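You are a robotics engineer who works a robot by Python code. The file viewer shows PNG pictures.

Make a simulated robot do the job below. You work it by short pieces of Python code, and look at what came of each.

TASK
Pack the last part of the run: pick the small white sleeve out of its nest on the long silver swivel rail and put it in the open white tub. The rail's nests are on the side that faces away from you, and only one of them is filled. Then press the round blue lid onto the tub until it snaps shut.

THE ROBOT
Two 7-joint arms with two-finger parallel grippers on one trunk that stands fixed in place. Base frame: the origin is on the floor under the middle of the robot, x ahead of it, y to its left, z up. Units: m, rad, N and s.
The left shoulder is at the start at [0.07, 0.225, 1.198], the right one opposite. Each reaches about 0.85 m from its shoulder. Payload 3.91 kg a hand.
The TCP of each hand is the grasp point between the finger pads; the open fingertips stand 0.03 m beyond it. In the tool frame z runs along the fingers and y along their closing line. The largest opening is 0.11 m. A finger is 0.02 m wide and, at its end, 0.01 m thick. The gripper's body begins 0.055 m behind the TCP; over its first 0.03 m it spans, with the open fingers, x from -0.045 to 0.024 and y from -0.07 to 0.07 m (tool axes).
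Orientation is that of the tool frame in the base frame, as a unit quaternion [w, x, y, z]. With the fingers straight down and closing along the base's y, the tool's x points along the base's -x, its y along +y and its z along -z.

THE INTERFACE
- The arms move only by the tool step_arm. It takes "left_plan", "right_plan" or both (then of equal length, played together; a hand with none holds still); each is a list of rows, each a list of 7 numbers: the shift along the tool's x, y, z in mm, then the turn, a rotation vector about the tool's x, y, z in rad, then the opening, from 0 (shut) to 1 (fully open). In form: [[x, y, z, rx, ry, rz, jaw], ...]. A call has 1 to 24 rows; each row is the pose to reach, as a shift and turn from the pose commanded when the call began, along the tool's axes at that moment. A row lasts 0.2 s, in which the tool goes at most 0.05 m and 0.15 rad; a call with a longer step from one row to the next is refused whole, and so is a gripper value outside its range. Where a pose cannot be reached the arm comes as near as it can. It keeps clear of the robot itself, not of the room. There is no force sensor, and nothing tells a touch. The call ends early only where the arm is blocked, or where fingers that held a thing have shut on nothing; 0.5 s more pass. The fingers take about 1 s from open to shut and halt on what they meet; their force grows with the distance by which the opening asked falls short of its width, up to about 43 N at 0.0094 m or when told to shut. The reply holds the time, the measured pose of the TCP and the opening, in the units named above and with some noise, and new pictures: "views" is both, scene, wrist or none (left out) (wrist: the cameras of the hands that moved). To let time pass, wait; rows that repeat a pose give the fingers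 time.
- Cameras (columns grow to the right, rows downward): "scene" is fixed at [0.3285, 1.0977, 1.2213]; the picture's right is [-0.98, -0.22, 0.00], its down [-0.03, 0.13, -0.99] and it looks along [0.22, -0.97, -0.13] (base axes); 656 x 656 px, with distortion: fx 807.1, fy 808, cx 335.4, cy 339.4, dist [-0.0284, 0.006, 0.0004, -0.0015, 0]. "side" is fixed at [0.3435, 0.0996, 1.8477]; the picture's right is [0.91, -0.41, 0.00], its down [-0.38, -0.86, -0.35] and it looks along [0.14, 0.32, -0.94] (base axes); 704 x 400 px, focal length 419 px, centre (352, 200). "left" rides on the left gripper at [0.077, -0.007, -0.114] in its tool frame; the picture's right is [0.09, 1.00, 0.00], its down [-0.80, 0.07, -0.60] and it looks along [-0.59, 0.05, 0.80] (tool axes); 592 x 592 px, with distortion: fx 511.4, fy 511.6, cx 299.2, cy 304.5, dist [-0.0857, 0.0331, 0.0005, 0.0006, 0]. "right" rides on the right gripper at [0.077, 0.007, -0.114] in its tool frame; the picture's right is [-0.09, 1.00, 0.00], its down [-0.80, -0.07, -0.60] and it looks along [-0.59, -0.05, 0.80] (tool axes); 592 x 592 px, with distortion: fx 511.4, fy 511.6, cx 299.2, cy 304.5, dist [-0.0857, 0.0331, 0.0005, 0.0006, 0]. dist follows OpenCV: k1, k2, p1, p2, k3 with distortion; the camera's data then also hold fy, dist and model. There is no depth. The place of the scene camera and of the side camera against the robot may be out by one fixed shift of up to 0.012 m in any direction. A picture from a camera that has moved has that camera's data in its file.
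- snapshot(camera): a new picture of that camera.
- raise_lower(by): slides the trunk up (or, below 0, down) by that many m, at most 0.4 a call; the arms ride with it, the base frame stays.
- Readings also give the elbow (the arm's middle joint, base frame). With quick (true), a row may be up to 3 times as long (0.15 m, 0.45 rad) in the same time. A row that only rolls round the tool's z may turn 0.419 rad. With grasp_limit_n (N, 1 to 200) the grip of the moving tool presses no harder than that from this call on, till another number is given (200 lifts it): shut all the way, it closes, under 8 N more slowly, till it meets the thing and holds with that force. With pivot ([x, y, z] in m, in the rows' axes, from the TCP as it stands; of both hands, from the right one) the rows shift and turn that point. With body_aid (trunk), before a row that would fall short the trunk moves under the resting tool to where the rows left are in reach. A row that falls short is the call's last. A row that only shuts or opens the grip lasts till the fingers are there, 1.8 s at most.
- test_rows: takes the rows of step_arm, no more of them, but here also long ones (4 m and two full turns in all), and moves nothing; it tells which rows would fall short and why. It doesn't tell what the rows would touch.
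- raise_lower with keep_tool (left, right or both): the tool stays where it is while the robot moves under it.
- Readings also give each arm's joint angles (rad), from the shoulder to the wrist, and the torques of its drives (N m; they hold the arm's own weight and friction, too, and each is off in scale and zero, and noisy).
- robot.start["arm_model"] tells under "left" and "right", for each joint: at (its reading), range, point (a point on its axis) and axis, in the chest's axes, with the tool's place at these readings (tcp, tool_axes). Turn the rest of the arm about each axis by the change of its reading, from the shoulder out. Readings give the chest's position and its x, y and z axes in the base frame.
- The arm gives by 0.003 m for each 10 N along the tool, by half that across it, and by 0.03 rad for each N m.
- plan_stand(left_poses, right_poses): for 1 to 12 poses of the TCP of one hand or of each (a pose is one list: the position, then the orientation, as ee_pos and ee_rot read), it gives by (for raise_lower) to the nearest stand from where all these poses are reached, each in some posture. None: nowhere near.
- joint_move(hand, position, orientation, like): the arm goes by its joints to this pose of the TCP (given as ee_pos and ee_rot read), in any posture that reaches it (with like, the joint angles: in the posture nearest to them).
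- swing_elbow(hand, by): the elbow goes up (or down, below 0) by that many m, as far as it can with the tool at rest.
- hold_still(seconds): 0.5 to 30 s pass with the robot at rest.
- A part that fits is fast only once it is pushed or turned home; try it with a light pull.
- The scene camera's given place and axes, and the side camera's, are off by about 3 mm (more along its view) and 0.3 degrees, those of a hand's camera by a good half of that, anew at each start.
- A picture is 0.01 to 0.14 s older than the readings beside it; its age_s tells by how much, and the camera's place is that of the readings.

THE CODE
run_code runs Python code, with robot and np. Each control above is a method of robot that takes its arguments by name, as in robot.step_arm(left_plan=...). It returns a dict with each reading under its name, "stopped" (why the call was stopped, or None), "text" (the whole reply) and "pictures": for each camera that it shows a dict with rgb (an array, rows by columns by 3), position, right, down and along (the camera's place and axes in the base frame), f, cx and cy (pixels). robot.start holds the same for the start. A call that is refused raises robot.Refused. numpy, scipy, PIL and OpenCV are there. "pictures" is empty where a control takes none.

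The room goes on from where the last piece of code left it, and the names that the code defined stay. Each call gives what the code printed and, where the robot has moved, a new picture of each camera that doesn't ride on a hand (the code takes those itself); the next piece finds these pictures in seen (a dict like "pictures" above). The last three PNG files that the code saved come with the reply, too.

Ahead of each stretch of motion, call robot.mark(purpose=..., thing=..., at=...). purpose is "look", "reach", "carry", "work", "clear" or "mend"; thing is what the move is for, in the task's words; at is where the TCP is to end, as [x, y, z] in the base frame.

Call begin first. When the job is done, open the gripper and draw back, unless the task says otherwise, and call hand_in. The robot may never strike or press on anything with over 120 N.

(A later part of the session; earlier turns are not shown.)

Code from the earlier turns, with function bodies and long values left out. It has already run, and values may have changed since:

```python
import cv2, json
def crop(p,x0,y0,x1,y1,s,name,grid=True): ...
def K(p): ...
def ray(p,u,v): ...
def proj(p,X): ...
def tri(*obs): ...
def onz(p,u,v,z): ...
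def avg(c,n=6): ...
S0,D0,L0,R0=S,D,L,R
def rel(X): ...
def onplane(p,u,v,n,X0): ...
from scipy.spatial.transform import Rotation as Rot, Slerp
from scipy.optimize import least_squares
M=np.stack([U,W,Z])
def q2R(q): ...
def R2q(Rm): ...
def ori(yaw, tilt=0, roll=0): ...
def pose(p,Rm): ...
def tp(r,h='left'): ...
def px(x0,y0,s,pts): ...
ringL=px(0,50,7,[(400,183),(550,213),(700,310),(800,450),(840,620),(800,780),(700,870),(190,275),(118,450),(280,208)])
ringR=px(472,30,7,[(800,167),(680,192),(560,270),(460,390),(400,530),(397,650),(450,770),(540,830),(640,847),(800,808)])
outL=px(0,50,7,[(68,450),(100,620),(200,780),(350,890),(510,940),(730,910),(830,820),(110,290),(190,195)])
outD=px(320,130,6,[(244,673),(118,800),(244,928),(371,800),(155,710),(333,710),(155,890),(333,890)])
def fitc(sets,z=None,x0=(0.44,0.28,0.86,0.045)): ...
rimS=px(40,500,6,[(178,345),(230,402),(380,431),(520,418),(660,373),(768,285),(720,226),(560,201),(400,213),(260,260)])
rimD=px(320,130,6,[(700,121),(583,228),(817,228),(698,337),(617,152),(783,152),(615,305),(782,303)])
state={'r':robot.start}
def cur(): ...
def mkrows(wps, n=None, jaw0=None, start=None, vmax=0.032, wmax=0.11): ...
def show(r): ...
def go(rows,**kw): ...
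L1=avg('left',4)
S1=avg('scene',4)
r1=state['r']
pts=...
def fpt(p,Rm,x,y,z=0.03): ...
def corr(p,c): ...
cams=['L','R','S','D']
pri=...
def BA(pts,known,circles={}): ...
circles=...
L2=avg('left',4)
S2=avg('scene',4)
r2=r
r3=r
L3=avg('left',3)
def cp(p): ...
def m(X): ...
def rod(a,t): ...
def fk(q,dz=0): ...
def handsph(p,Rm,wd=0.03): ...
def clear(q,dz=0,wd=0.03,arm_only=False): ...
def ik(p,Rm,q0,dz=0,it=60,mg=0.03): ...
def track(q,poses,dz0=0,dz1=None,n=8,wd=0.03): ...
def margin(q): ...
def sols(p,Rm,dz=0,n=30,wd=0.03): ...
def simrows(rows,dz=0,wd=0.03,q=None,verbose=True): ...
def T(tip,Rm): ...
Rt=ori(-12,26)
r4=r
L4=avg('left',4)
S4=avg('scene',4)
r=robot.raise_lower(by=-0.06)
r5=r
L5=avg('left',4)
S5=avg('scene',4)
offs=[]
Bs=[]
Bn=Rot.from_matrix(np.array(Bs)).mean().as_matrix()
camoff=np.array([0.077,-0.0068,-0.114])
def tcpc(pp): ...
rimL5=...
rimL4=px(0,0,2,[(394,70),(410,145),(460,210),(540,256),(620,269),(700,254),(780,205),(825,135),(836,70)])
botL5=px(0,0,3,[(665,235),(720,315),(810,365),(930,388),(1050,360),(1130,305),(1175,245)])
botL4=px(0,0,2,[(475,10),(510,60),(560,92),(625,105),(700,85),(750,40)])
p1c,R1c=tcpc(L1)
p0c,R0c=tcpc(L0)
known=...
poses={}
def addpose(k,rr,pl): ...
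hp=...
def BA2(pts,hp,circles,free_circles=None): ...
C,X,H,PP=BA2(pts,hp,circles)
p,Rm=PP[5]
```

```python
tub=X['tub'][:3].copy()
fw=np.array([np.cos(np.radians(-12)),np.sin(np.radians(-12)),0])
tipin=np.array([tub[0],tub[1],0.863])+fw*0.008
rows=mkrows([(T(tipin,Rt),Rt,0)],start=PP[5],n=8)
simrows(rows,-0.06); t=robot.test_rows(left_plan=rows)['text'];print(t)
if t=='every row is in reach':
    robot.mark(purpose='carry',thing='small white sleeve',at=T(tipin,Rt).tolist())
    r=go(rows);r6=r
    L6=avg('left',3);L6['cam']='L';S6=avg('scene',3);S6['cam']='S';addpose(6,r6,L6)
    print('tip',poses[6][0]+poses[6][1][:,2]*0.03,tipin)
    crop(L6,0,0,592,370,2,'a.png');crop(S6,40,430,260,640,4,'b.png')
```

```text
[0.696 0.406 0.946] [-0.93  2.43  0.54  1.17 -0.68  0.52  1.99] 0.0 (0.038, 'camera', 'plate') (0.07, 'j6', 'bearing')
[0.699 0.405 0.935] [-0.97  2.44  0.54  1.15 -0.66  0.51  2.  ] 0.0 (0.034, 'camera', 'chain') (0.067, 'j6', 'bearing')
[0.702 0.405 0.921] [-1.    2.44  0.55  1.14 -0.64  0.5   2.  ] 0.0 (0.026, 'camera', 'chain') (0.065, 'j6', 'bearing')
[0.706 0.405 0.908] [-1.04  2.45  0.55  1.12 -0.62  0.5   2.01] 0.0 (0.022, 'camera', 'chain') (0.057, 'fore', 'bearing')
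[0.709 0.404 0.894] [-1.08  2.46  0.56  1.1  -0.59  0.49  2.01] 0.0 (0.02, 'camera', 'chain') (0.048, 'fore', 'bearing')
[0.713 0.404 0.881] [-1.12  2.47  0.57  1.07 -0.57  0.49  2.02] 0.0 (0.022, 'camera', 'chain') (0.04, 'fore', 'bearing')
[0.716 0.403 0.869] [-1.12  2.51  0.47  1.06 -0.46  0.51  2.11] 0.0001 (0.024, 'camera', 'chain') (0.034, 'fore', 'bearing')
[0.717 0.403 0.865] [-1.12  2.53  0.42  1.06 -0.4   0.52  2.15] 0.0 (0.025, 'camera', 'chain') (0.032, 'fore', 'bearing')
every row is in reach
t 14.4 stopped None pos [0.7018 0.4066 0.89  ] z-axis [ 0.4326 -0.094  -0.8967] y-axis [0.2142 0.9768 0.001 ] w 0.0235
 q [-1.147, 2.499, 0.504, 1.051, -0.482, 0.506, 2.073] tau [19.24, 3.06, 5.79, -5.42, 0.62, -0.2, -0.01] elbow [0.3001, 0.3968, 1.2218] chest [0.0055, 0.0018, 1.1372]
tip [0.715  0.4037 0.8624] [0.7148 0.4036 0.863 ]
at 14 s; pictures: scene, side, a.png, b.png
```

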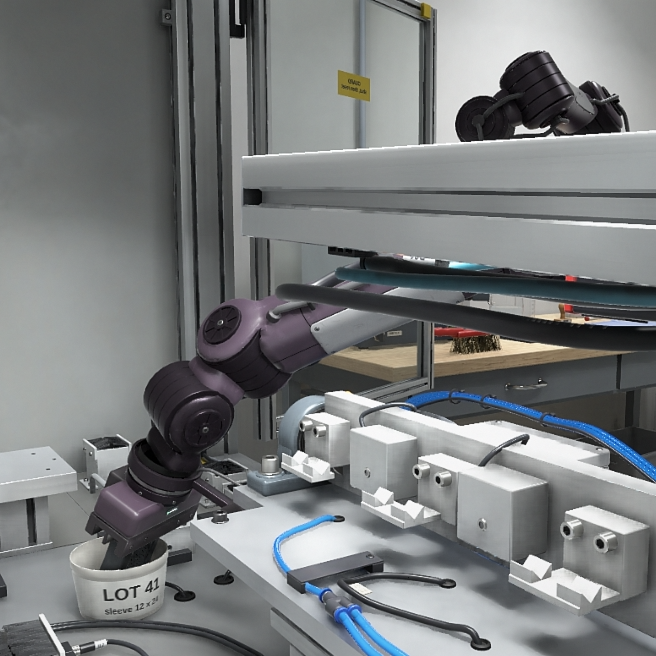

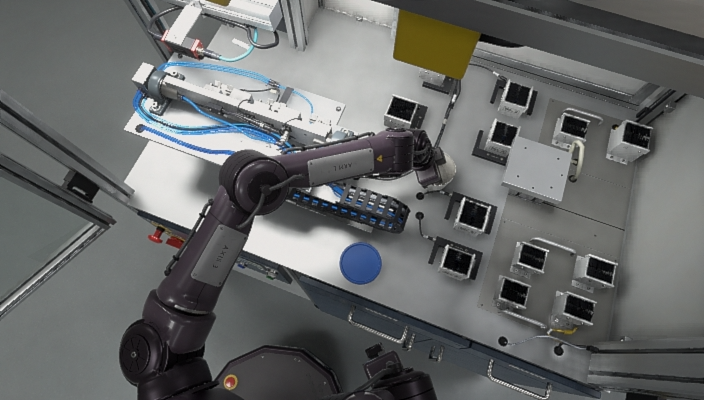

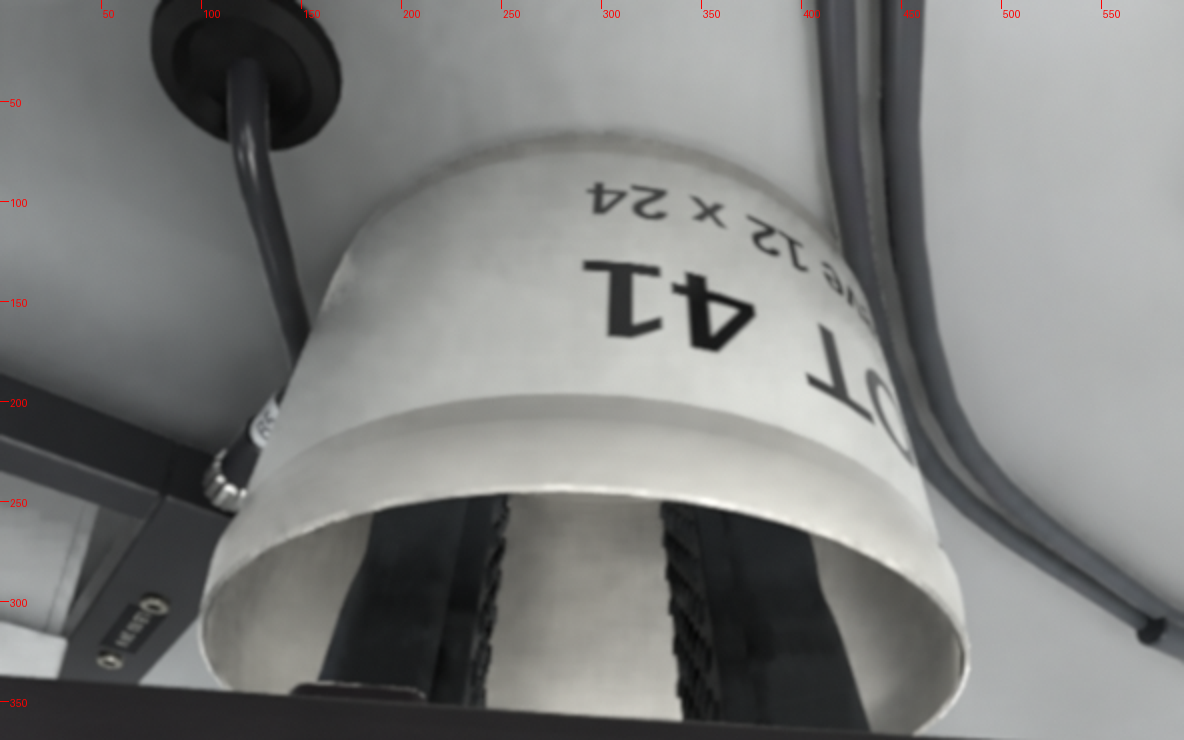

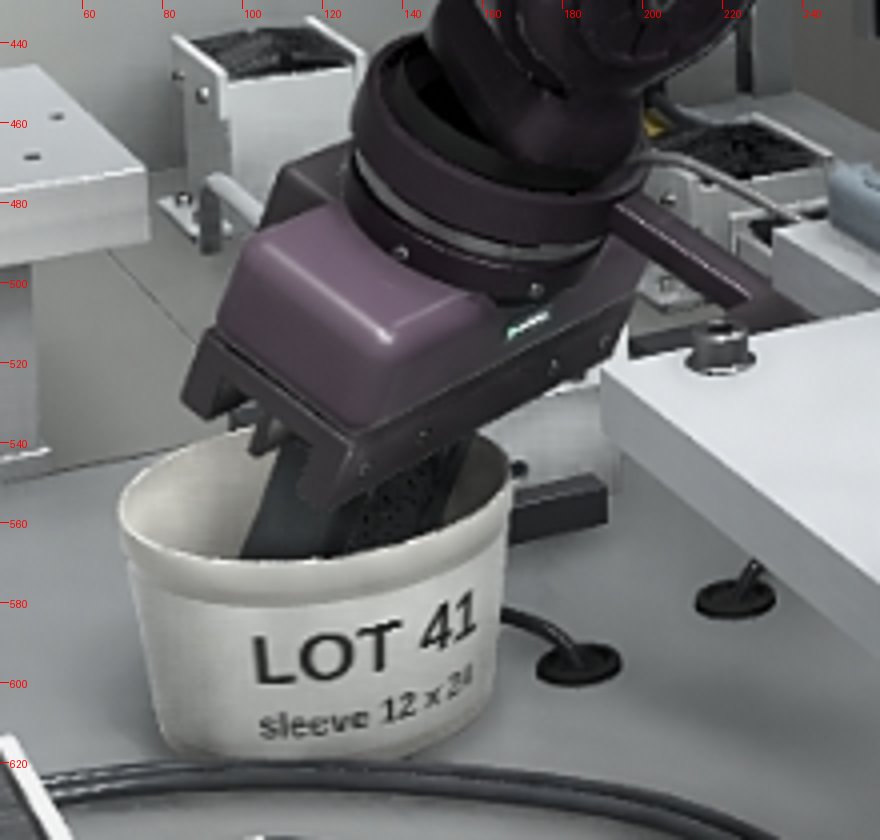

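```python
lid=X['lidring'][:3].copy()
q6=np.array(r6['left_joint angles'])
for yaw in [10,0,-10,-20]:
  for dz in [-0.06]:
    Rl=ori(yaw,26)
    o=track(q6,[(T([0.695,0.406,0.95],Rt),Rt),(T([0.66,0.36,1.04],Rt),Rt),(T([0.5,0.27,1.04],Rl),Rl),(T([lid[0],lid[1],0.92],Rl),Rl),(T([lid[0],lid[1],0.855],Rl),Rl)],dz,n=4,wd=0.11)
    print(yaw,dz)
    for a in o[7::2]: print('  ',a[0].round(2),round(a[1],4),a[2])
```

```text
10 -0.06
   [-0.66  2.49  0.47  1.34 -0.78  0.6   2.09] 0.0 (0.071, 'camera', 'bearing')
   [-0.44  2.37  0.52  1.76 -0.95  0.36  2.41] 0.0 (0.049, 'finger', 'chain')
   [-0.3   2.35  0.61  2.1  -1.11  0.28  2.82] 0.0001 (0.045, 'finger', 'chain')
   [-0.34  2.26  0.54  2.25 -1.07  0.11  2.88] 0.0 (0.012, 'finger', 'chain')
   [-0.41  2.19  0.45  2.36 -1.01 -0.09  2.9 ] 0.0 (0.029, 'finger', 'chain')
   [-0.52  2.2   0.42  2.35 -0.94 -0.19  2.89] 0.0 (0.021, 'finger', 'chainlow')
   [-0.63  2.22  0.4   2.33 -0.87 -0.28  2.87] 0.0 (0.019, 'finger', 'chainlow')
0 -0.06
   [-0.66  2.49  0.47  1.34 -0.78  0.6   2.09] 0.0 (0.071, 'camera', 'bearing')
   [-0.43  2.36  0.5   1.76 -0.92  0.39  2.32] 0.0 (0.052, 'finger', 'chain')
   [-0.26  2.29  0.56  2.1  -1.06  0.3   2.62] 0.0 (0.043, 'finger', 'chain')
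   [-0.29  2.18  0.48  2.25 -1.02  0.13  2.65] 0.0 (0.004, 'finger', 'chain')
   [-0.34  2.1   0.37  2.36 -0.97 -0.07  2.64] 0.0 (0.021, 'finger', 'chain')
   [-0.45  2.1   0.35  2.35 -0.9  -0.16  2.62] 0.0 (0.014, 'finger', 'chainlow')
   [-0.56  2.11  0.33  2.33 -0.82 -0.25  2.59] 0.0 (0.011, 'finger', 'chainlow')
-10 -0.06
   [-0.66  2.49  0.47  1.34 -0.78  0.6   2.09] 0.0 (0.071, 'camera', 'bearing')
   [-0.42  2.34  0.49  1.75 -0.9   0.43  2.23] 0.0 (0.054, 'finger', 'chain')
   [-0.23  2.24  0.51  2.09 -1.01  0.34  2.41] 0.0 (0.043, 'finger', 'chain')
   [-0.24  2.12  0.42  2.24 -0.98  0.17  2.42] 0.0 (-0.002, 'finger', 'chain')
   [-0.27  2.01  0.3   2.34 -0.95 -0.02  2.38] 0.0 (0.015, 'finger', 'chain')
   [-0.37  2.01  0.27  2.33 -0.87 -0.12  2.35] 0.0 (0.009, 'finger', 'chainlow')
   [-0.49  2.02  0.26  2.31 -0.78 -0.2   2.32] 0.0 (0.005, 'finger', 'chainlow')
-20 -0.06
   [-0.66  2.49  0.47  1.34 -0.78  0.6   2.09] 0.0 (0.071, 'camera', 'bearing')
   [-0.42  2.33  0.47  1.74 -0.87  0.47  2.13] 0.0 (0.055, 'camera', 'cab')
   [-0.2   2.21  0.46  2.07 -0.97  0.4   2.21] 0.0 (0.043, 'finger', 'chain')
   [-0.19  2.08  0.36  2.21 -0.95  0.23  2.2 ] 0.0 (-0.002, 'finger', 'chain')
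   [-0.19  1.95  0.22  2.31 -0.93  0.04  2.14] 0.0 (0.011, 'finger', 'chain')
   [-0.3   1.94  0.2   2.3  -0.85 -0.04  2.11] 0.0 (0.007, 'finger', 'chainlow')
   [-0.42  1.95  0.2   2.28 -0.76 -0.12  2.07] 0.0 (0.001, 'finger', 'chainlow')
at 14 s; pictures: none, as the robot has not moved
```

```python
tipout=np.array([0.687,0.403,0.985])
robot.mark(purpose='clear',thing='small white sleeve',at=T(tipout,Rt).tolist())
rows=[[0,0,0,0,0,0,0.30],[0,0,0,0,0,0,0.30]]+mkrows([(T([0.699,0.406,0.925],Rt),Rt,0.30),(T(tipout,Rt),Rt,0.42)],start=poses[6],jaw0=0.30,n=7)
r=go(rows);r7=r
L7=avg('left',3);L7['cam']='L';S7=avg('scene',3);S7['cam']='S';addpose(7,r7,L7)
crop(L7,0,0,592,370,3,'a.png')
def mb(u,w,z): return M.T@np.array([u,w,z])
Rl=ori(8,26);fl=np.array([np.cos(np.radians(8)),np.sin(np.radians(8)),0])
hov=np.array([lid[0],lid[1],0.90])-fl*0.018
wps=[(T(mb(0.21,0.70,1.03),ori(-9,26)),ori(-9,26),0.55),(T(mb(0.19,0.57,1.025),ori(0,26)),ori(0,26),0.8),(T(mb(0.125,0.49,0.96),ori(7,26)),ori(7,26),1),(T(hov,Rl),Rl,1)]
rows=mkrows(wps,start=poses[7]);simrows(rows,-0.06,0.11);print(robot.test_rows(left_plan=rows)['text'])
```

```text
t 17.1 stopped None pos [0.6754 0.4051 1.0111] z-axis [ 0.4312 -0.0915 -0.8976] y-axis [ 0.2046  0.9789 -0.0015] w 0.0459
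 q [-0.824, 2.466, 0.463, 1.196, -0.684, 0.59, 2.035] tau [16.7, 6.13, 6.45, -6.08, 0.8, -0.11, 0.04] elbow [0.2565, 0.4068, 1.2895] chest [0.0053, 0.0019, 1.1372]
[0.687 0.399 0.989] [-0.81  2.46  0.46  1.21 -0.69  0.58  2.04] 0.0 (0.043, 'camera', 'bearing') (0.094, 'j6', 'bearing')
[0.68  0.392 0.997] [-0.77  2.46  0.47  1.26 -0.72  0.57  2.05] 0.0 (0.045, 'camera', 'bearing') (0.1, 'j6', 'bearing')
[0.669 0.38  1.01 ] [-0.72  2.45  0.47  1.32 -0.75  0.55  2.08] 0.0 (0.05, 'camera', 'bearing') (0.11, 'j6', 'bearing')
[0.655 0.364 1.023] [-0.65  2.44  0.49  1.41 -0.8   0.52  2.12] 0.0 (0.058, 'camera', 'bearing') (0.122, 'j6', 'bearing')
[0.64  0.346 1.032] [-0.6   2.43  0.5   1.49 -0.84  0.48  2.18] 0.0 (0.068, 'camera', 'cab') (0.131, 'j6', 'bearing')
[0.622 0.327 1.037] [-0.54  2.42  0.52  1.6  -0.88  0.44  2.25] 0.0 (0.073, 'camera', 'cab') (0.137, 'j6', 'bearing')
[0.599 0.308 1.038] [-0.49  2.39  0.55  1.71 -0.92  0.39  2.35] 0.0 (0.053, 'finger', 'chain') (0.142, 'j6', 'cab')
[0.574 0.29  1.036] [-0.44  2.37  0.57  1.83 -0.96  0.34  2.45] 0.0 (0.041, 'finger', 'chain') (0.141, 'j6', 'cab')
[0.55  0.276 1.03 ] [-0.41  2.35  0.59  1.94 -0.99  0.3   2.55] 0.0 (0.036, 'finger', 'chain') (0.141, 'j6', 'cab')
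[0.528 0.268 1.021] [-0.38  2.33  0.59  2.04 -1.02  0.25  2.63] 0.0 (0.027, 'finger', 'chain') (0.14, 'j6', 'cab')
[0.503 0.263 1.008] [-0.35  2.29  0.59  2.14 -1.04  0.21  2.72] 0.0 (0.017, 'finger', 'chain') (0.137, 'j6', 'cab')
[0.477 0.26  0.992] [-0.32  2.25  0.58  2.25 -1.06  0.15  2.81] 0.0 (0.021, 'finger', 'chain') (0.135, 'j6', 'cab')
[0.452 0.258 0.975] [-0.31  2.22  0.56  2.35 -1.08  0.1   2.88] 0.0 (0.038, 'finger', 'chain') (0.136, 'j6', 'cab')
[0.434 0.26  0.96 ] [-0.3   2.18  0.53  2.42 -1.09  0.05  2.92] 0.0 (0.051, 'finger', 'chain') (0.136, 'j6', 'cab')
[0.427 0.264 0.94 ] [-0.33  2.16  0.5   2.45 -1.08 -0.03  2.93] 0.0 (0.054, 'finger', 'chain') (0.129, 'j6', 'cab')
[0.427 0.268 0.919] [-0.38  2.15  0.46  2.45 -1.05 -0.1   2.91] 0.0 (0.051, 'finger', 'chain') (0.12, 'j6', 'cab')
[0.429 0.272 0.905] [-0.41  2.14  0.43  2.44 -1.02 -0.15  2.89] 0.0 (0.047, 'finger', 'chainlow') (0.114, 'j6', 'cab')
[0.43  0.273 0.9  ] [-0.43  2.14  0.43  2.43 -1.01 -0.17  2.88] 0.0 (0.042, 'finger', 'chainlow') (0.111, 'j6', 'cab')
every row is in reach
at 17 s; pictures: scene, side, a.png
```

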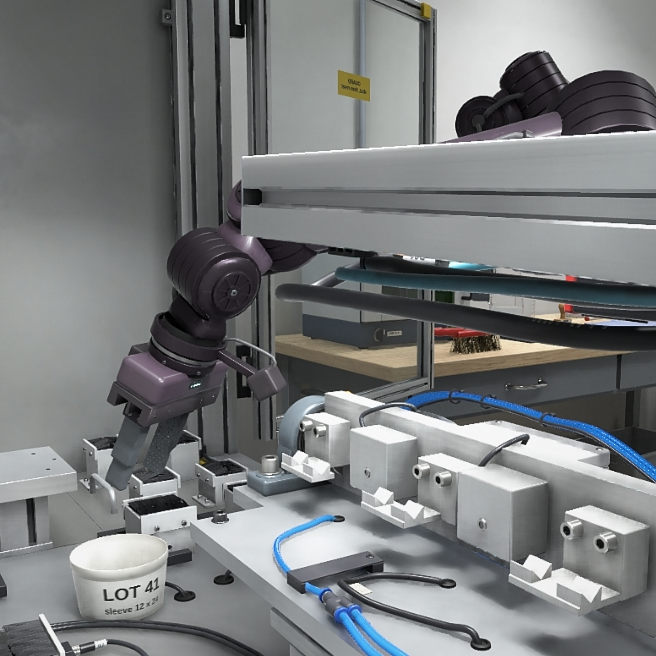

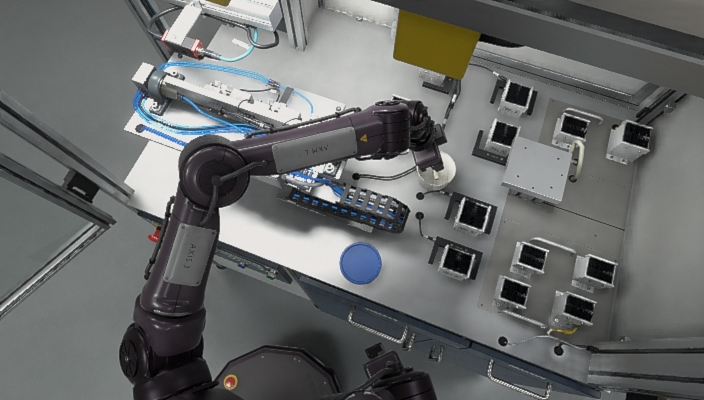

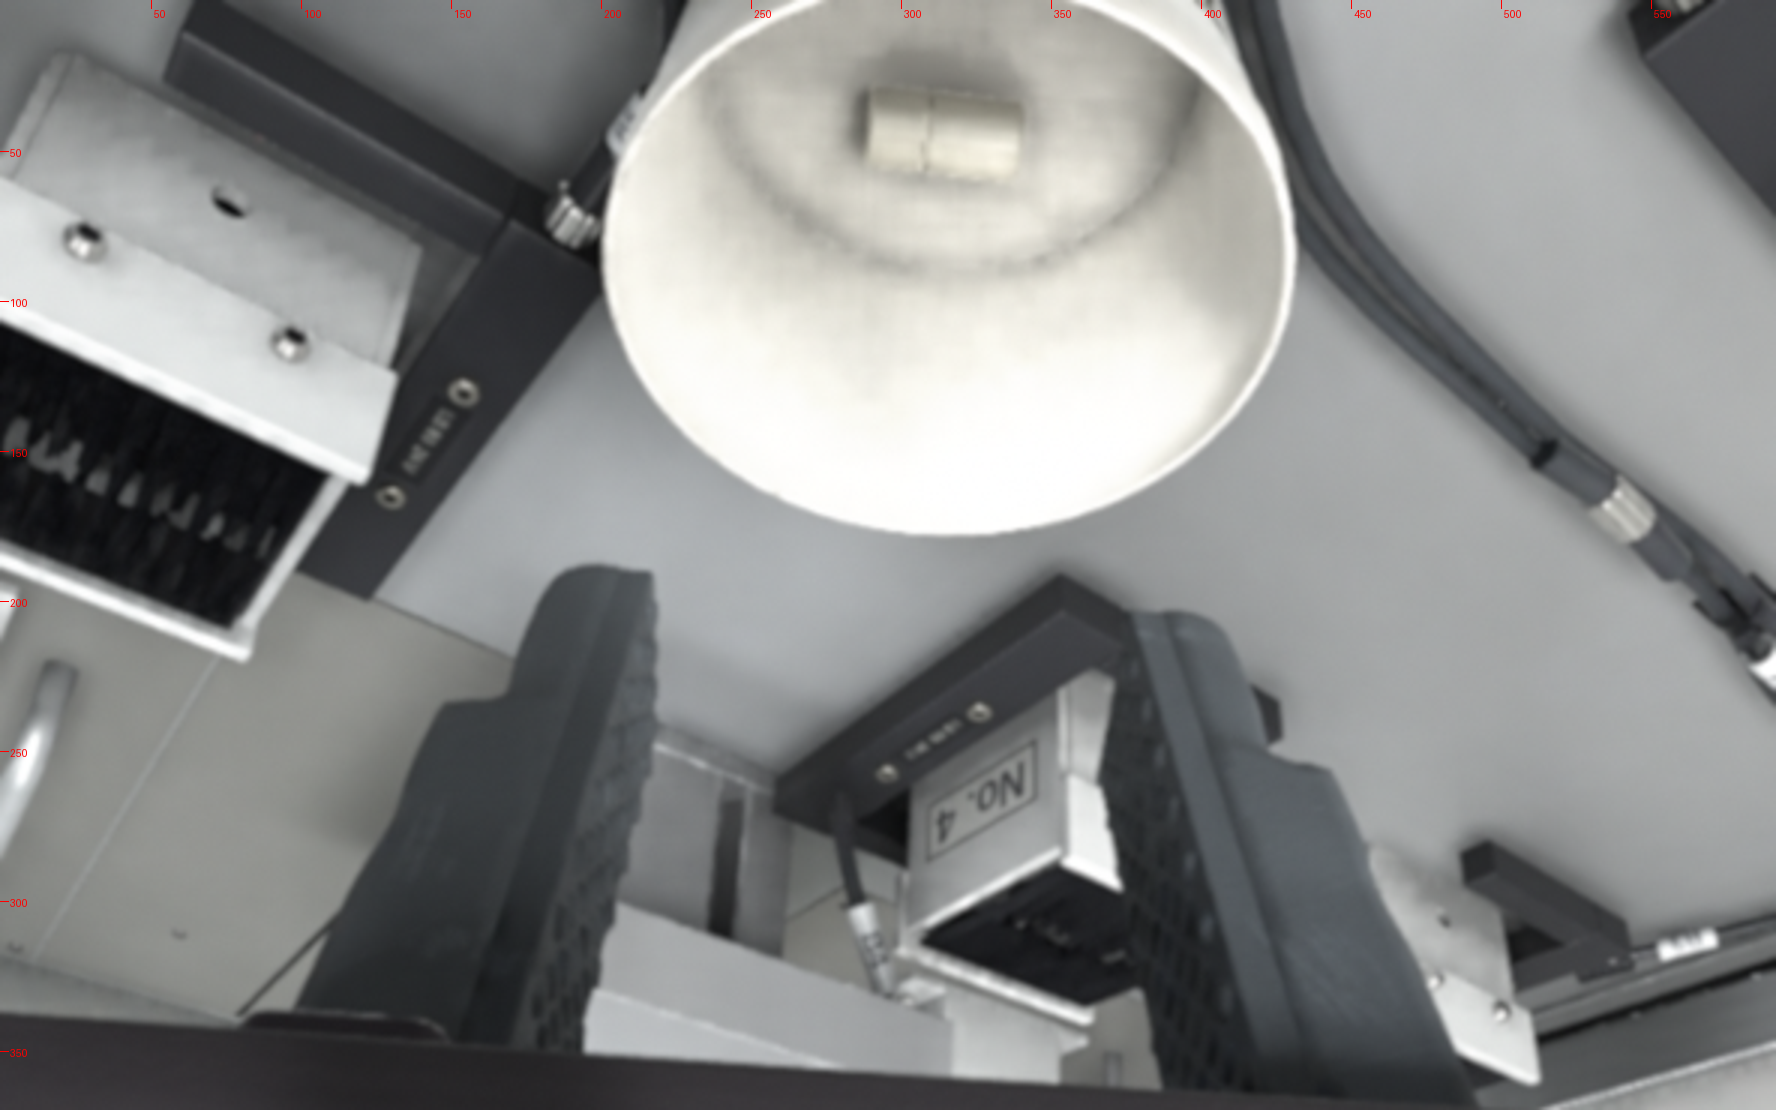

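```python
Rl=ori(6,26);fl=np.array([np.cos(np.radians(6)),np.sin(np.radians(6)),0])
hov=np.array([lid[0],lid[1],0.895])-fl*0.012
wps=[(T(mb(0.21,0.70,1.03),ori(-9,26)),ori(-9,26),0.55),(T(mb(0.19,0.565,1.033),ori(0,26)),ori(0,26),0.8),(T(mb(0.135,0.492,0.97),ori(5,26)),ori(5,26),1),(T(hov,Rl),Rl,1)]
rows=mkrows(wps,start=poses[7]);t=robot.test_rows(left_plan=rows)['text'];print(t)
if t=='every row is in reach':
    robot.mark(purpose='reach',thing='round blue lid',at=T([lid[0],lid[1],0.855],Rl).tolist())
    r=go(rows);r8=r
    L8=avg('left',4);L8['cam']='L';addpose(8,r8,L8);D8=avg('side',4);D8['cam']='D';R8=avg('right',4);R8['cam']='R'
    print('tip',poses[8][0]+poses[8][1][:,2]*0.03,hov)
    crop(L8,0,0,592,370,3,'a.png');crop(R8,392,0,592,200,4,'b.png')
```

```text
every row is in reach
t 21.1 stopped None pos [0.4184 0.274  0.9228] z-axis [ 0.4349  0.0473 -0.8993] y-axis [-0.1012  0.9949  0.0033] w 0.109
 q [-0.45, 2.093, 0.433, 2.414, -1.018, -0.182, 2.796] tau [9.13, 6.17, 6.76, -2.09, 0.17, -0.28, 0.05] elbow [0.154, 0.4769, 1.2702] chest [0.0032, 0.0027, 1.1367]
tip [0.4311 0.276  0.8956] [0.4342 0.2748 0.895 ]
at 21 s; pictures: scene, side, a.png, b.png
```

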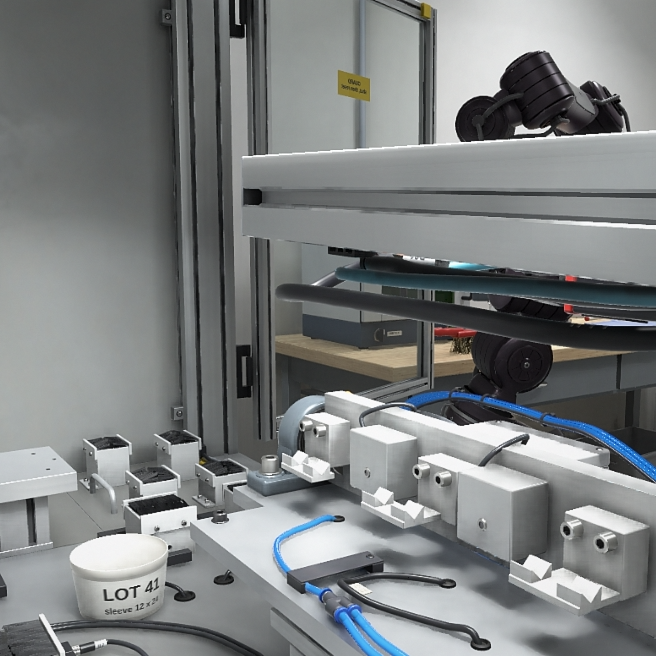

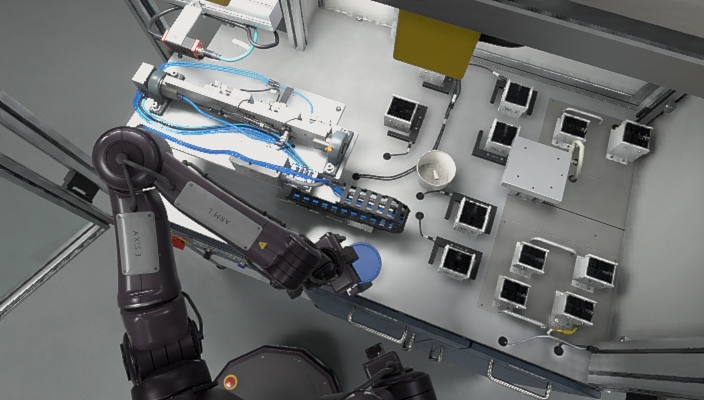

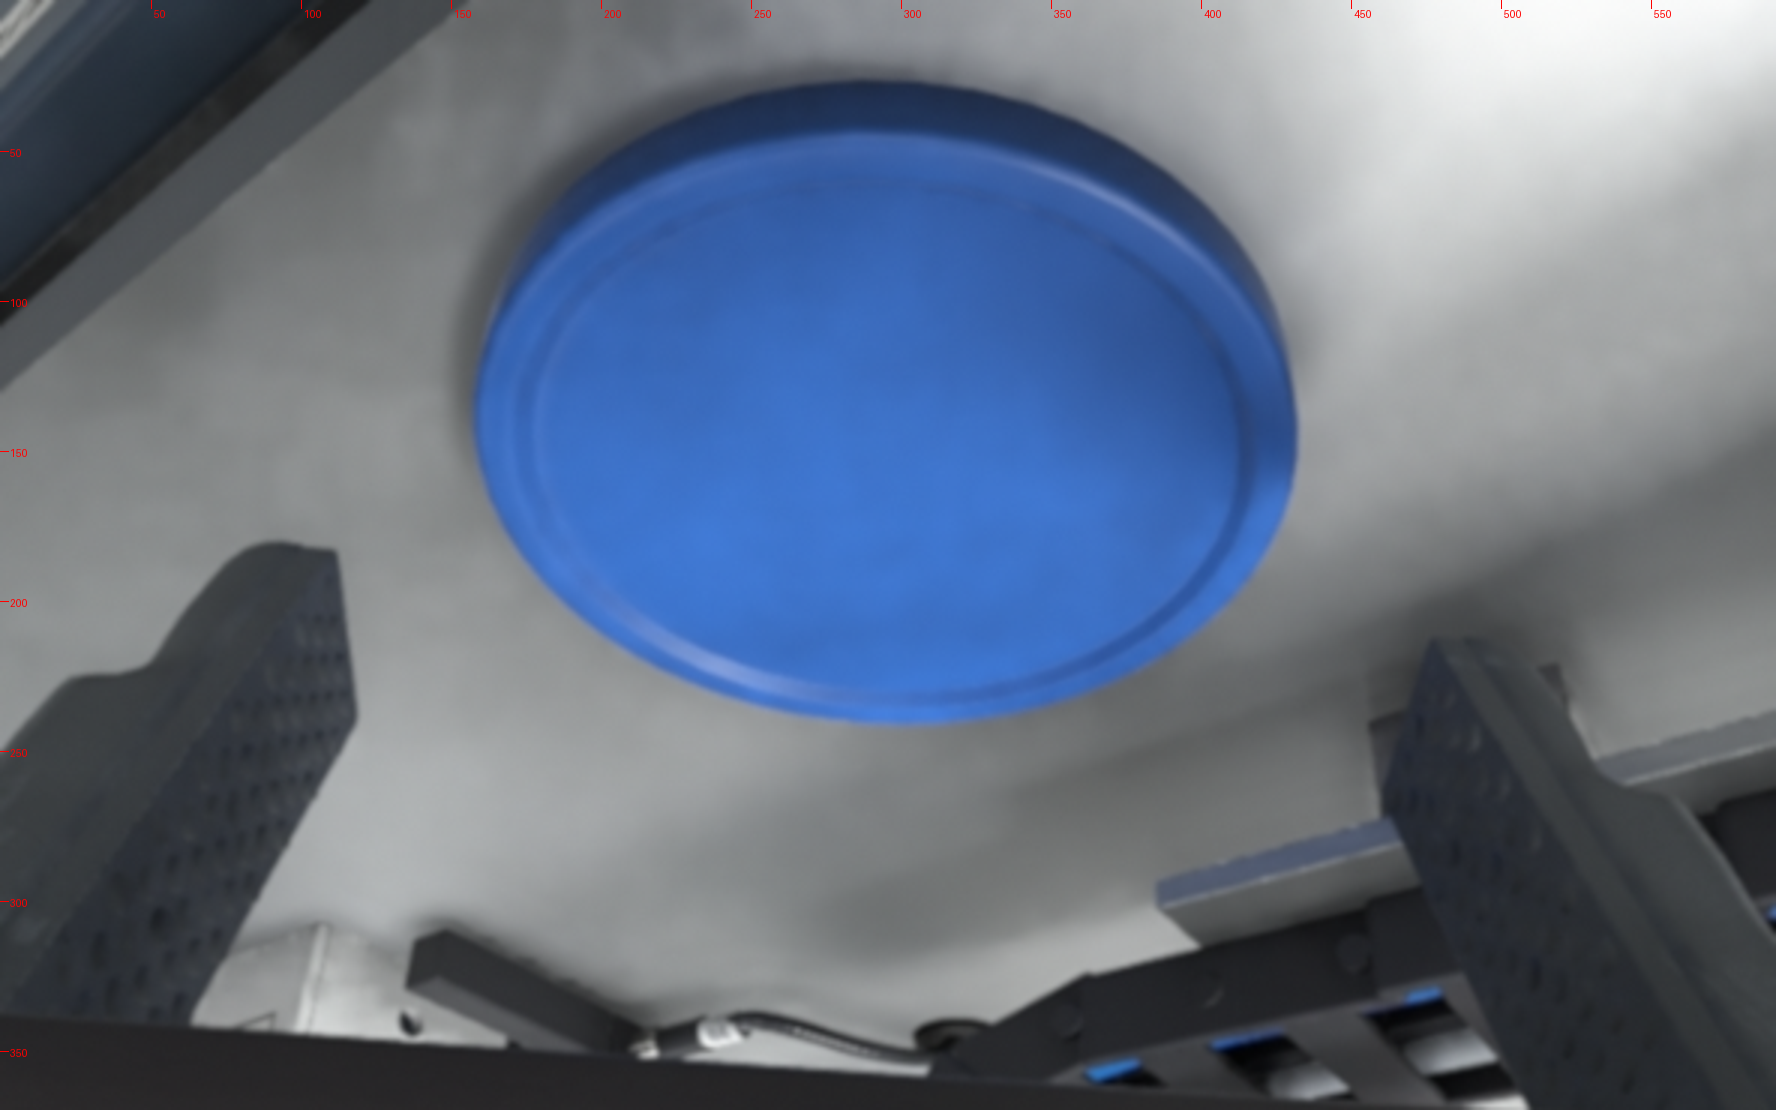

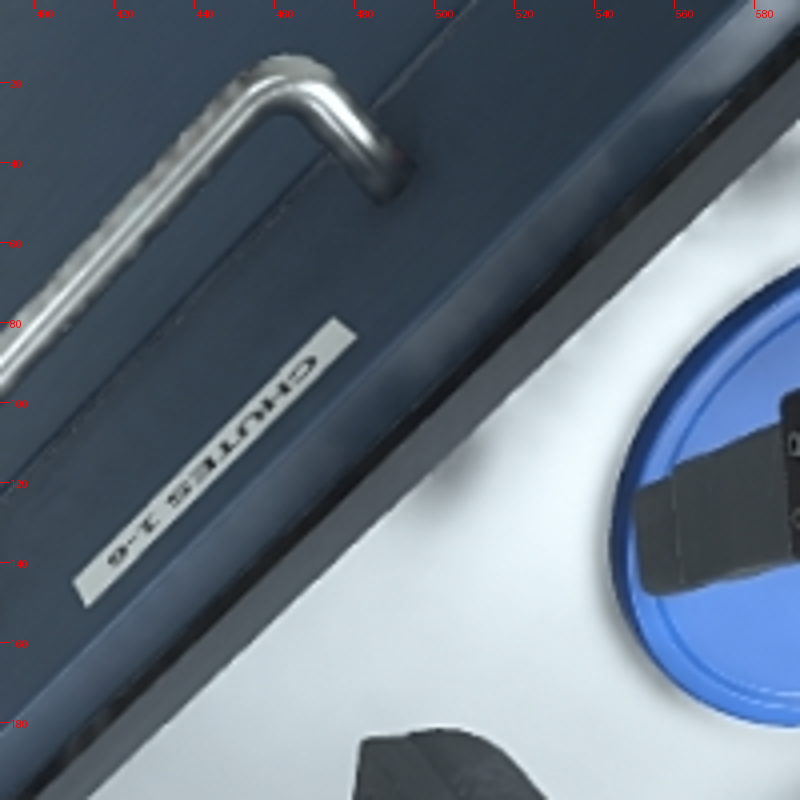

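```python
ringL8=px(0,0,3,[(523,430),(540,520),(560,312),(650,232),(760,194),(880,182),(1020,207),(1150,283),(1222,370),(1246,460),(1225,560),(1160,632),(1070,678),(920,702)])
farL8=px(0,0,3,[(476,440),(500,525),(560,605),(650,670),(770,713),(900,725),(1030,712),(1150,665),(1240,590),(1290,495)])
nearbotL8=px(0,0,3,[(520,260),(570,195),(650,136),(760,94),(880,80),(1000,96),(1100,139),(1190,206),(1250,282)])
neartopL8=px(0,0,3,[(560,243),(650,180),(760,141),(880,130),(1000,148),(1100,187),(1190,250)])
rimL7=px(0,0,3,[(602,255),(620,345),(680,435),(800,510),(950,536),(1100,514),(1210,450),(1278,355),(1297,250),(1275,150),(1200,52),(640,125),(720,38)])
circles['lidring']=([0.446,0.276,0.857,0.044],[(L0,ringL),(R0,ringR),(L8,ringL8)])
circles['lidout']=([0.446,0.276,0.857,0.05],[(L0,outL),(D0,outD),(L8,farL8+neartopL8)])
circles['tub'][1].append((L7,rimL7))
pts['bs1'].append((L7,96.5,114));pts['bs2'].append((L7,27.7,80.3));pts['h1']+=[(L7,153.8,130.2),(L6,76.5,303)];pts['h2']+=[(L7,129.8,165),(L6,54.5,330)];pts['h3'].append((L7,76,66.5))
hp['s1'][2].append((6,S6,145.3,537.5));hp['s2'][2].append((6,S6,178,520.5))
C,X,H,PP=BA2(pts,hp,circles)
for n in ['tub','bot','lidring','lidout','grom','grom2','grom3','gromR']: print(n,X[n])
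def cl(p):
    q=dict(p)
    if p['cam']=='L':
        a,Rm=PP.get(p['k'],poses[p['k']]);q['position']=a+Rm@camoff;q['right'],q['down'],q['along']=(Rm@Bn).T
    return corr(q,C[p['cam']])
p,Rm=PP[8];print('tip',p+Rm[:,2]*0.03,p-poses[8][0])
c=X['lidout']
for z in [0.846,0.848,0.85,0.852]: print(z,[round(np.linalg.norm(onz(cl(L8),*q,z)[:2]-c[:2])*1000,1) for q in nearbotL8])
print('guide',m(onz(cl(L8),385,295,0.85)),m(onz(cl(L8),457,241,0.85)),m(onz(cl(L8),518,221,0.85)))
print(m(np.array([c[0],c[1],0.85])+Rl[:,1]*0.065+fl*0.012),m(np.array([c[0],c[1],0.85])+Rl[:,1]*0.065-fl*0.008))
```

```text
rms 0.6380348233588756 max 2.9521259483719313
L [ 1.1  1.3  4.6  1.4 -0.1  0.2]
R [-0.1  0.5  3.5 -0.6 -0.1  0.5]
S [-1.9  6.1  4.  -1.9 -2.7  3.1]
D [ 1.9  2.5  5.6 -2.  -0.1 -1. ]
tub [0.7058 0.4056 0.9076 0.0469]
bot [0.7053 0.4057 0.8539 0.0385]
lidring [0.4456 0.276  0.8577 0.0442]
lidout [0.4459 0.276  0.8575 0.0498]
grom [0.653  0.3717 0.8513]
grom2 [0.6275 0.3263 0.8514]
grom3 [0.621  0.5043 0.8598]
gromR [ 0.6647 -0.0138  0.8517]
tip [0.431  0.2757 0.896 ] [-0.0001 -0.0003  0.0003]
0.846 [np.float64(48.7), np.float64(48.2), np.float64(47.9), np.float64(47.8), np.float64(47.9), np.float64(48.0), np.float64(47.6), np.float64(47.6), np.float64(48.2)]
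0.848 [np.float64(49.0), np.float64(48.9), np.float64(48.9), np.float64(49.0), np.float64(49.2), np.float64(49.3), np.float64(48.7), np.float64(48.5), np.float64(48.7)]
0.85 [np.float64(49.3), np.float64(49.6), np.float64(49.9), np.float64(50.3), np.float64(50.6), np.float64(50.5), np.float64(49.9), np.float64(49.3), np.float64(49.2)]
0.852 [np.float64(49.7), np.float64(50.3), np.float64(51.0), np.float64(51.5), np.float64(51.9), np.float64(51.8), np.float64(51.0), np.float64(50.2), np.float64(49.7)]
guide [0.145 0.629 0.85 ] [0.092 0.599 0.85 ] [0.063 0.599 0.85 ]
[0.08 0.56 0.85] [0.067 0.545 0.85 ]
at 21 s; pictures: none, as the robot has not moved
```

```python
lid=np.array([0.4458,0.276,0.8577])
tg=np.array([lid[0],lid[1],0.8549])+fl*0.0045
p,Rm=PP[8];d=Rm.T@(tg-(p+Rm[:,2]*0.03))*1000;dv=Rm.T@np.array([0,0,(tg-(p+Rm[:,2]*0.03))[2]])*1000;dh=d-dv
rows=[list(dh*a+dv*b)+[0,0,0,1.0] for a,b in [(0.15,0.07),(0.5,0.27),(0.85,0.5),(1,0.72),(1,0.87),(1,0.96),(1,1)]]
robot.mark(purpose='reach',thing='round blue lid',at=T(tg,Rl).tolist())
r=go(rows);r9=r
L9=avg('left',4);L9['cam']='L';addpose(9,r9,L9);R9=avg('right',4);R9['cam']='R'
print('tip',poses[9][0]+poses[9][1][:,2]*0.03,tg)
def overlay(p,circs,box,s,name,ptsl=()):
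    from PIL import ImageDraw
    im=crop(p,*box,s,name);d=ImageDraw.Draw(im);pc=cl(p)
    for c in circs:
        a=np.linspace(0,2*np.pi,73)
        for u,v in proj(pc,np.c_[c[0]+c[3]*np.cos(a),c[1]+c[3]*np.sin(a),np.full(73,c[2])]):
            x,y=(u-box[0]+.5)*s,(v-box[1]+.5)*s;d.ellipse([x-1.5,y-1.5,x+1.5,y+1.5],fill=(255,0,0))
    for q in ptsl:
        u,v=proj(pc,q)[0];x,y=(u-box[0]+.5)*s,(v-box[1]+.5)*s;d.ellipse([x-3,y-3,x+3,y+3],fill=(0,255,0))
    im.save(name)
overlay(L9,[X['lidout']],(0,0,592,370),3,'a.png',[X['lidout'][:3]+sg*Rl[:,1]*0.05+[0,0,dz] for sg in(-1,1) for dz in(0,-0.008)]);crop(R9,492,50,592,200,6,'b.png')
```

```text
t 23.4 stopped None pos [0.4375 0.2747 0.8834] z-axis [ 0.435   0.0453 -0.8993] y-axis [-0.1008  0.9949  0.0014] w 0.109
 q [-0.634, 2.152, 0.428, 2.32, -0.885, -0.276, 2.751] tau [10.45, 4.97, 6.72, -1.68, 0.33, -0.4, -0.01] elbow [0.1852, 0.4743, 1.264] chest [0.0033, 0.0027, 1.1367]
tip [0.4509 0.2765 0.8558] [0.4503 0.2765 0.8549]
at 23 s; pictures: scene, side, a.png, b.png
```

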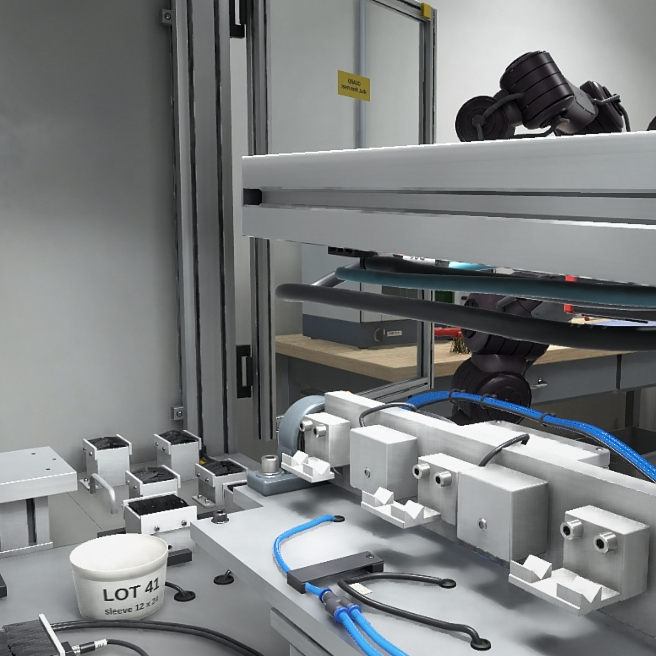

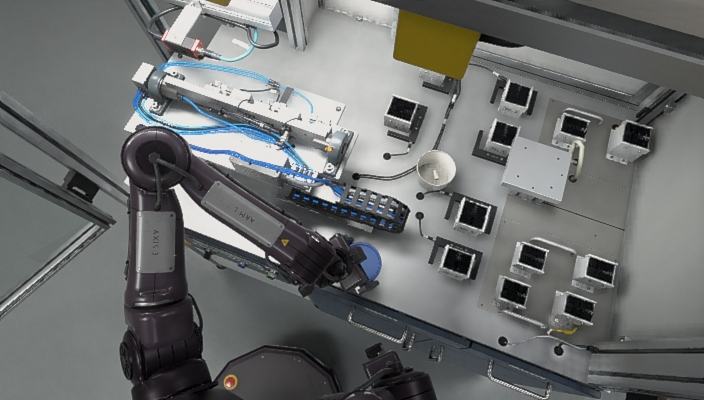

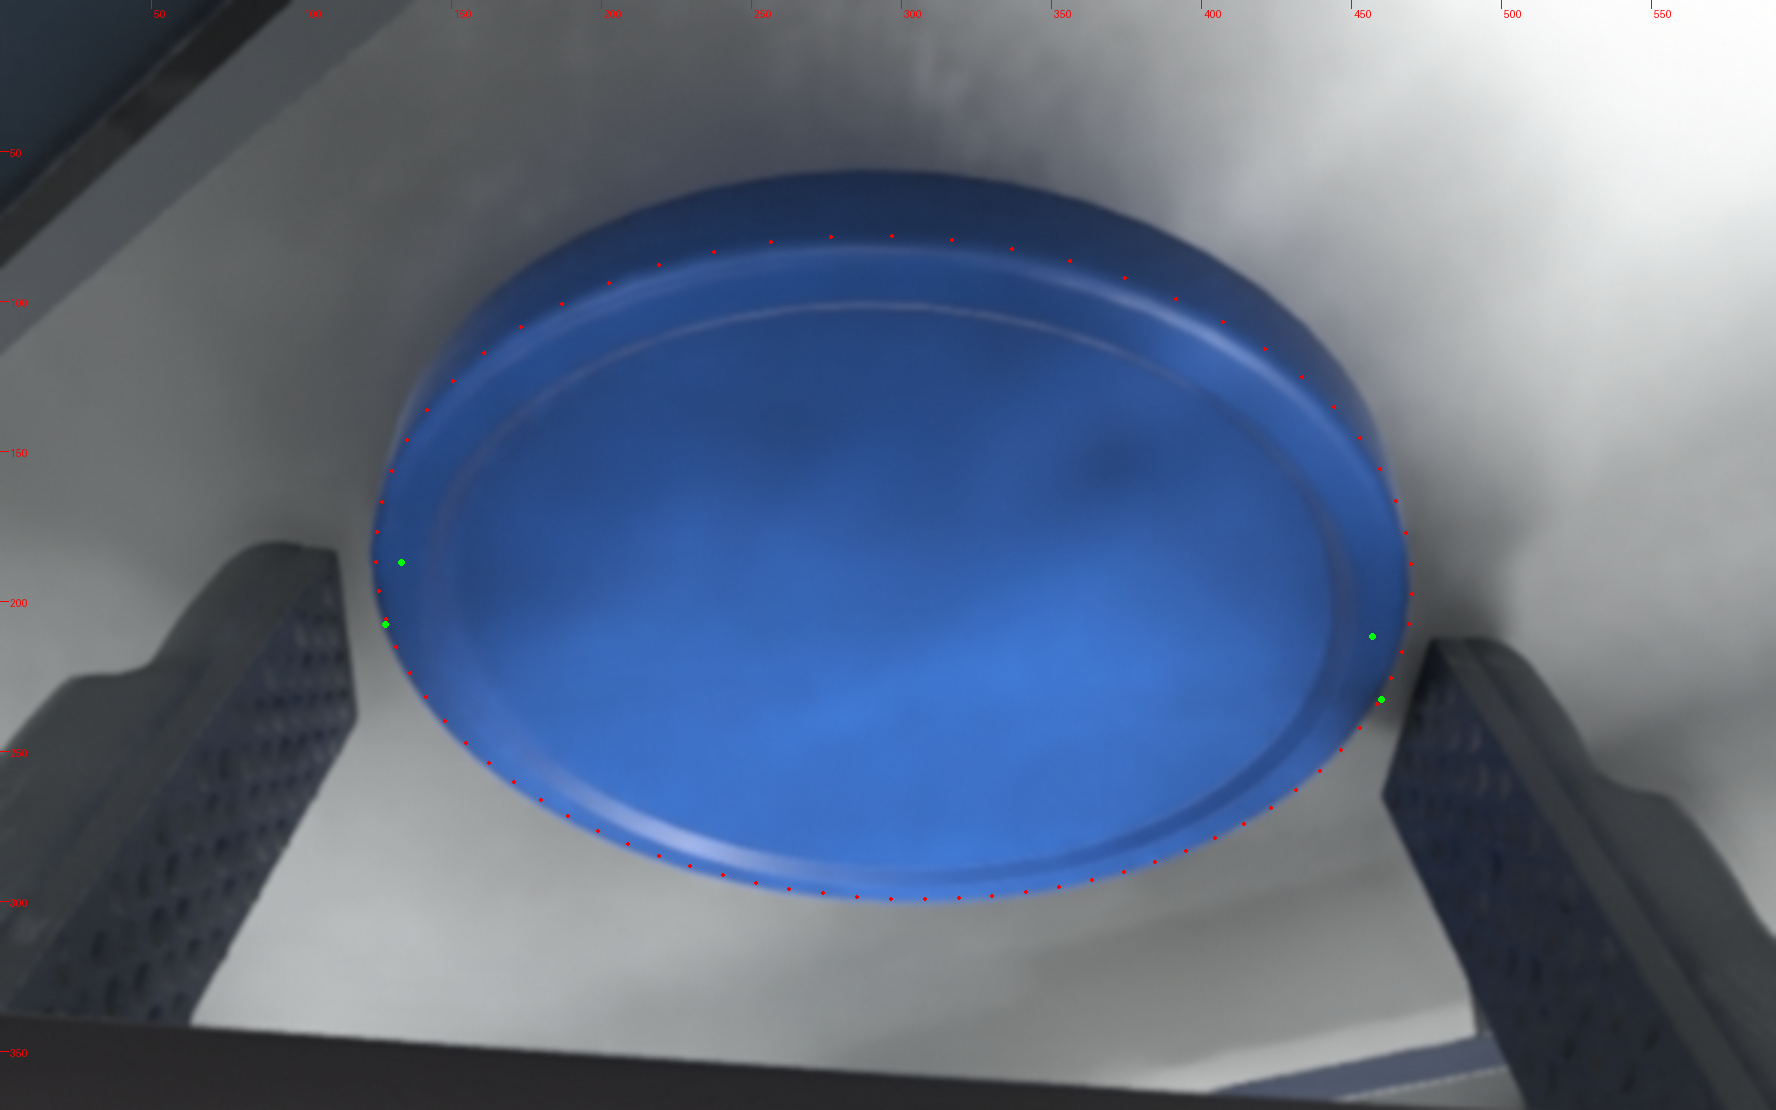

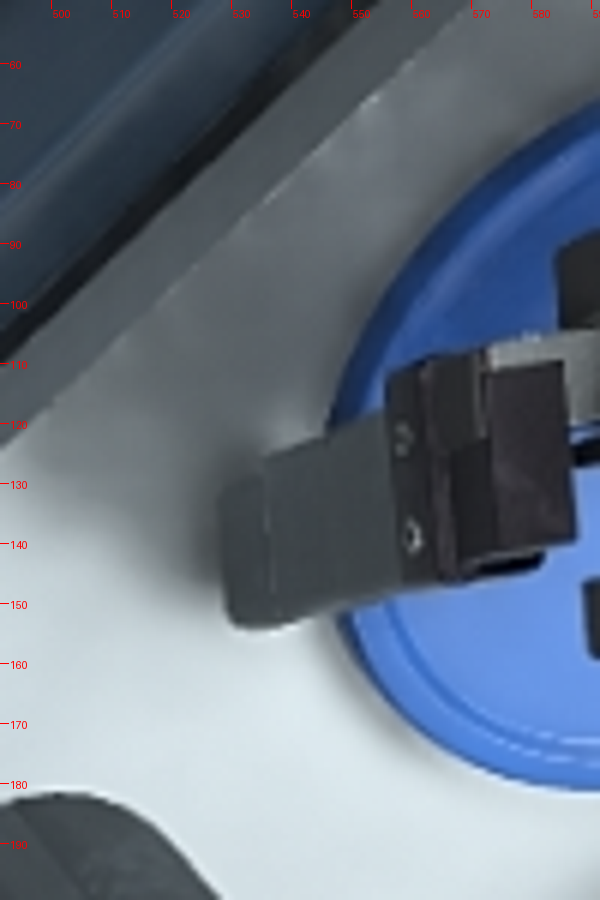

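```python
r=go([[0,0,0,0,0,0,0.0]],grasp_limit_n=32);r10=r
L10=avg('left',4);L10['cam']='L';addpose(10,r10,L10)
overlay(L10,[X['lidout']],(0,0,592,370),3,'a.png')
tub=np.array([0.7063,0.4055,0.9072])
p,Rm=poses[10];tip=p+Rm[:,2]*0.03
hv=np.array([tub[0],tub[1],0.945])+fw*0.0045
wps=[(T(tip+[0,0,0.02],Rm),Rm,0),(T(mb(0.14,0.497,0.97),ori(5,26)),ori(5,26),0),(T(mb(0.19,0.555,1.035),ori(0,26)),ori(0,26),0),(T(mb(0.215,0.71,1.03),ori(-9,26)),ori(-9,26),0),(T(hv+[-0.005,-0.005,0.03],Rt),Rt,0),(T(hv,Rt),Rt,0)]
rows=mkrows(wps,start=poses[10],vmax=0.03);simrows(rows,-0.06,0.10);print(robot.test_rows(left_plan=rows)['text'])
```

```text
t 24.4 stopped None pos [0.438  0.2746 0.8835] z-axis [ 0.4311  0.0436 -0.9012] y-axis [-0.1022  0.9948 -0.0008] w 0.1007
 q [-0.634, 2.152, 0.429, 2.316, -0.883, -0.271, 2.749] tau [9.54, 5.77, 7.12, -1.75, 0.32, -0.32, 0.06] elbow [0.1852, 0.4743, 1.264] chest [0.0033, 0.0028, 1.1367]
[0.454 0.277 0.86 ] [-0.62  2.15  0.43  2.32 -0.89 -0.26  2.75] 0.0 (0.018, 'finger', 'chainlow') (0.09, 'j6', 'cab')
[0.453 0.277 0.869] [-0.59  2.15  0.44  2.33 -0.92 -0.23  2.76] 0.0 (0.018, 'finger', 'chainlow') (0.09, 'j6', 'cab')
[0.453 0.276 0.884] [-0.54  2.14  0.45  2.34 -0.95 -0.19  2.77] 0.0 (0.019, 'finger', 'chainlow') (0.091, 'j6', 'cab')
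[0.451 0.272 0.905] [-0.48  2.14  0.48  2.36 -1.   -0.13  2.8 ] 0.0 (0.033, 'finger', 'chain') (0.099, 'j6', 'cab')
[0.448 0.264 0.932] [-0.41  2.16  0.52  2.38 -1.05 -0.05  2.85] 0.0 (0.041, 'finger', 'chain') (0.114, 'j6', 'cab')
[0.448 0.256 0.958] [-0.36  2.19  0.57  2.37 -1.09  0.03  2.87] 0.0 (0.046, 'finger', 'chain') (0.13, 'j6', 'cab')
[0.456 0.255 0.976] [-0.34  2.2   0.6   2.34 -1.1   0.09  2.85] 0.0 (0.041, 'finger', 'chain') (0.137, 'j6', 'cab')
[0.473 0.256 0.995] [-0.34  2.23  0.62  2.26 -1.1   0.15  2.8 ] 0.0 (0.029, 'finger', 'chain') (0.14, 'j6', 'cab')
[0.496 0.258 1.015] [-0.35  2.27  0.64  2.16 -1.09  0.21  2.72] 0.0 (0.03, 'finger', 'chain') (0.145, 'j6', 'cab')
[0.52  0.26  1.031] [-0.38  2.31  0.65  2.06 -1.07  0.26  2.65] 0.0 (0.036, 'finger', 'chain') (0.152, 'j6', 'cab')
[0.541 0.264 1.04 ] [-0.41  2.35  0.65  1.96 -1.04  0.3   2.58] 0.0 (0.046, 'finger', 'chain') (0.156, 'j6', 'cab')
[0.564 0.275 1.045] [-0.44  2.37  0.63  1.86 -1.02  0.33  2.49] 0.0 (0.051, 'finger', 'chain') (0.155, 'j6', 'cab')
[0.588 0.292 1.047] [-0.48  2.38  0.61  1.76 -0.98  0.37  2.39] 0.0 (0.052, 'finger', 'chain') (0.152, 'j6', 'cab')
[0.611 0.312 1.045] [-0.53  2.4   0.59  1.65 -0.94  0.41  2.3 ] 0.0 (0.063, 'finger', 'chain') (0.15, 'j6', 'bearing')
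[0.632 0.332 1.04 ] [-0.59  2.42  0.56  1.54 -0.9   0.45  2.21] 0.0 (0.077, 'finger', 'chain') (0.141, 'j6', 'bearing')
[0.65  0.35  1.033] [-0.64  2.44  0.54  1.43 -0.86  0.49  2.15] 0.0 (0.072, 'finger', 'chain') (0.134, 'j6', 'bearing')
[0.667 0.365 1.022] [-0.71  2.45  0.53  1.34 -0.82  0.53  2.09] 0.0 (0.065, 'camera', 'bearing') (0.127, 'j6', 'bearing')
[0.685 0.381 1.007] [-0.79  2.48  0.52  1.23 -0.77  0.57  2.05] 0.0 (0.059, 'camera', 'bearing') (0.116, 'j6', 'bearing')
[0.7   0.393 0.99 ] [-0.87  2.49  0.51  1.14 -0.72  0.6   2.02] 0.0 (0.057, 'camera', 'bearing') (0.105, 'j6', 'bearing')
[0.709 0.4   0.974] [-0.92  2.5   0.51  1.09 -0.69  0.61  2.01] 0.0 (0.058, 'camera', 'bearing') (0.096, 'j6', 'bearing')
[0.712 0.403 0.96 ] [-0.96  2.5   0.52  1.07 -0.66  0.6   2.01] 0.0 (0.057, 'camera', 'plate') (0.089, 'j6', 'bearing')
[0.713 0.404 0.95 ] [-0.98  2.5   0.52  1.07 -0.65  0.59  2.01] 0.0001 (0.052, 'camera', 'chain') (0.084, 'j6', 'bearing')
[0.713 0.404 0.946] [-0.99  2.5   0.52  1.07 -0.64  0.58  2.02] 0.0 (0.049, 'camera', 'chain') (0.082, 'j6', 'bearing')
every row is in reach
at 24 s; pictures: scene, side, a.png
```

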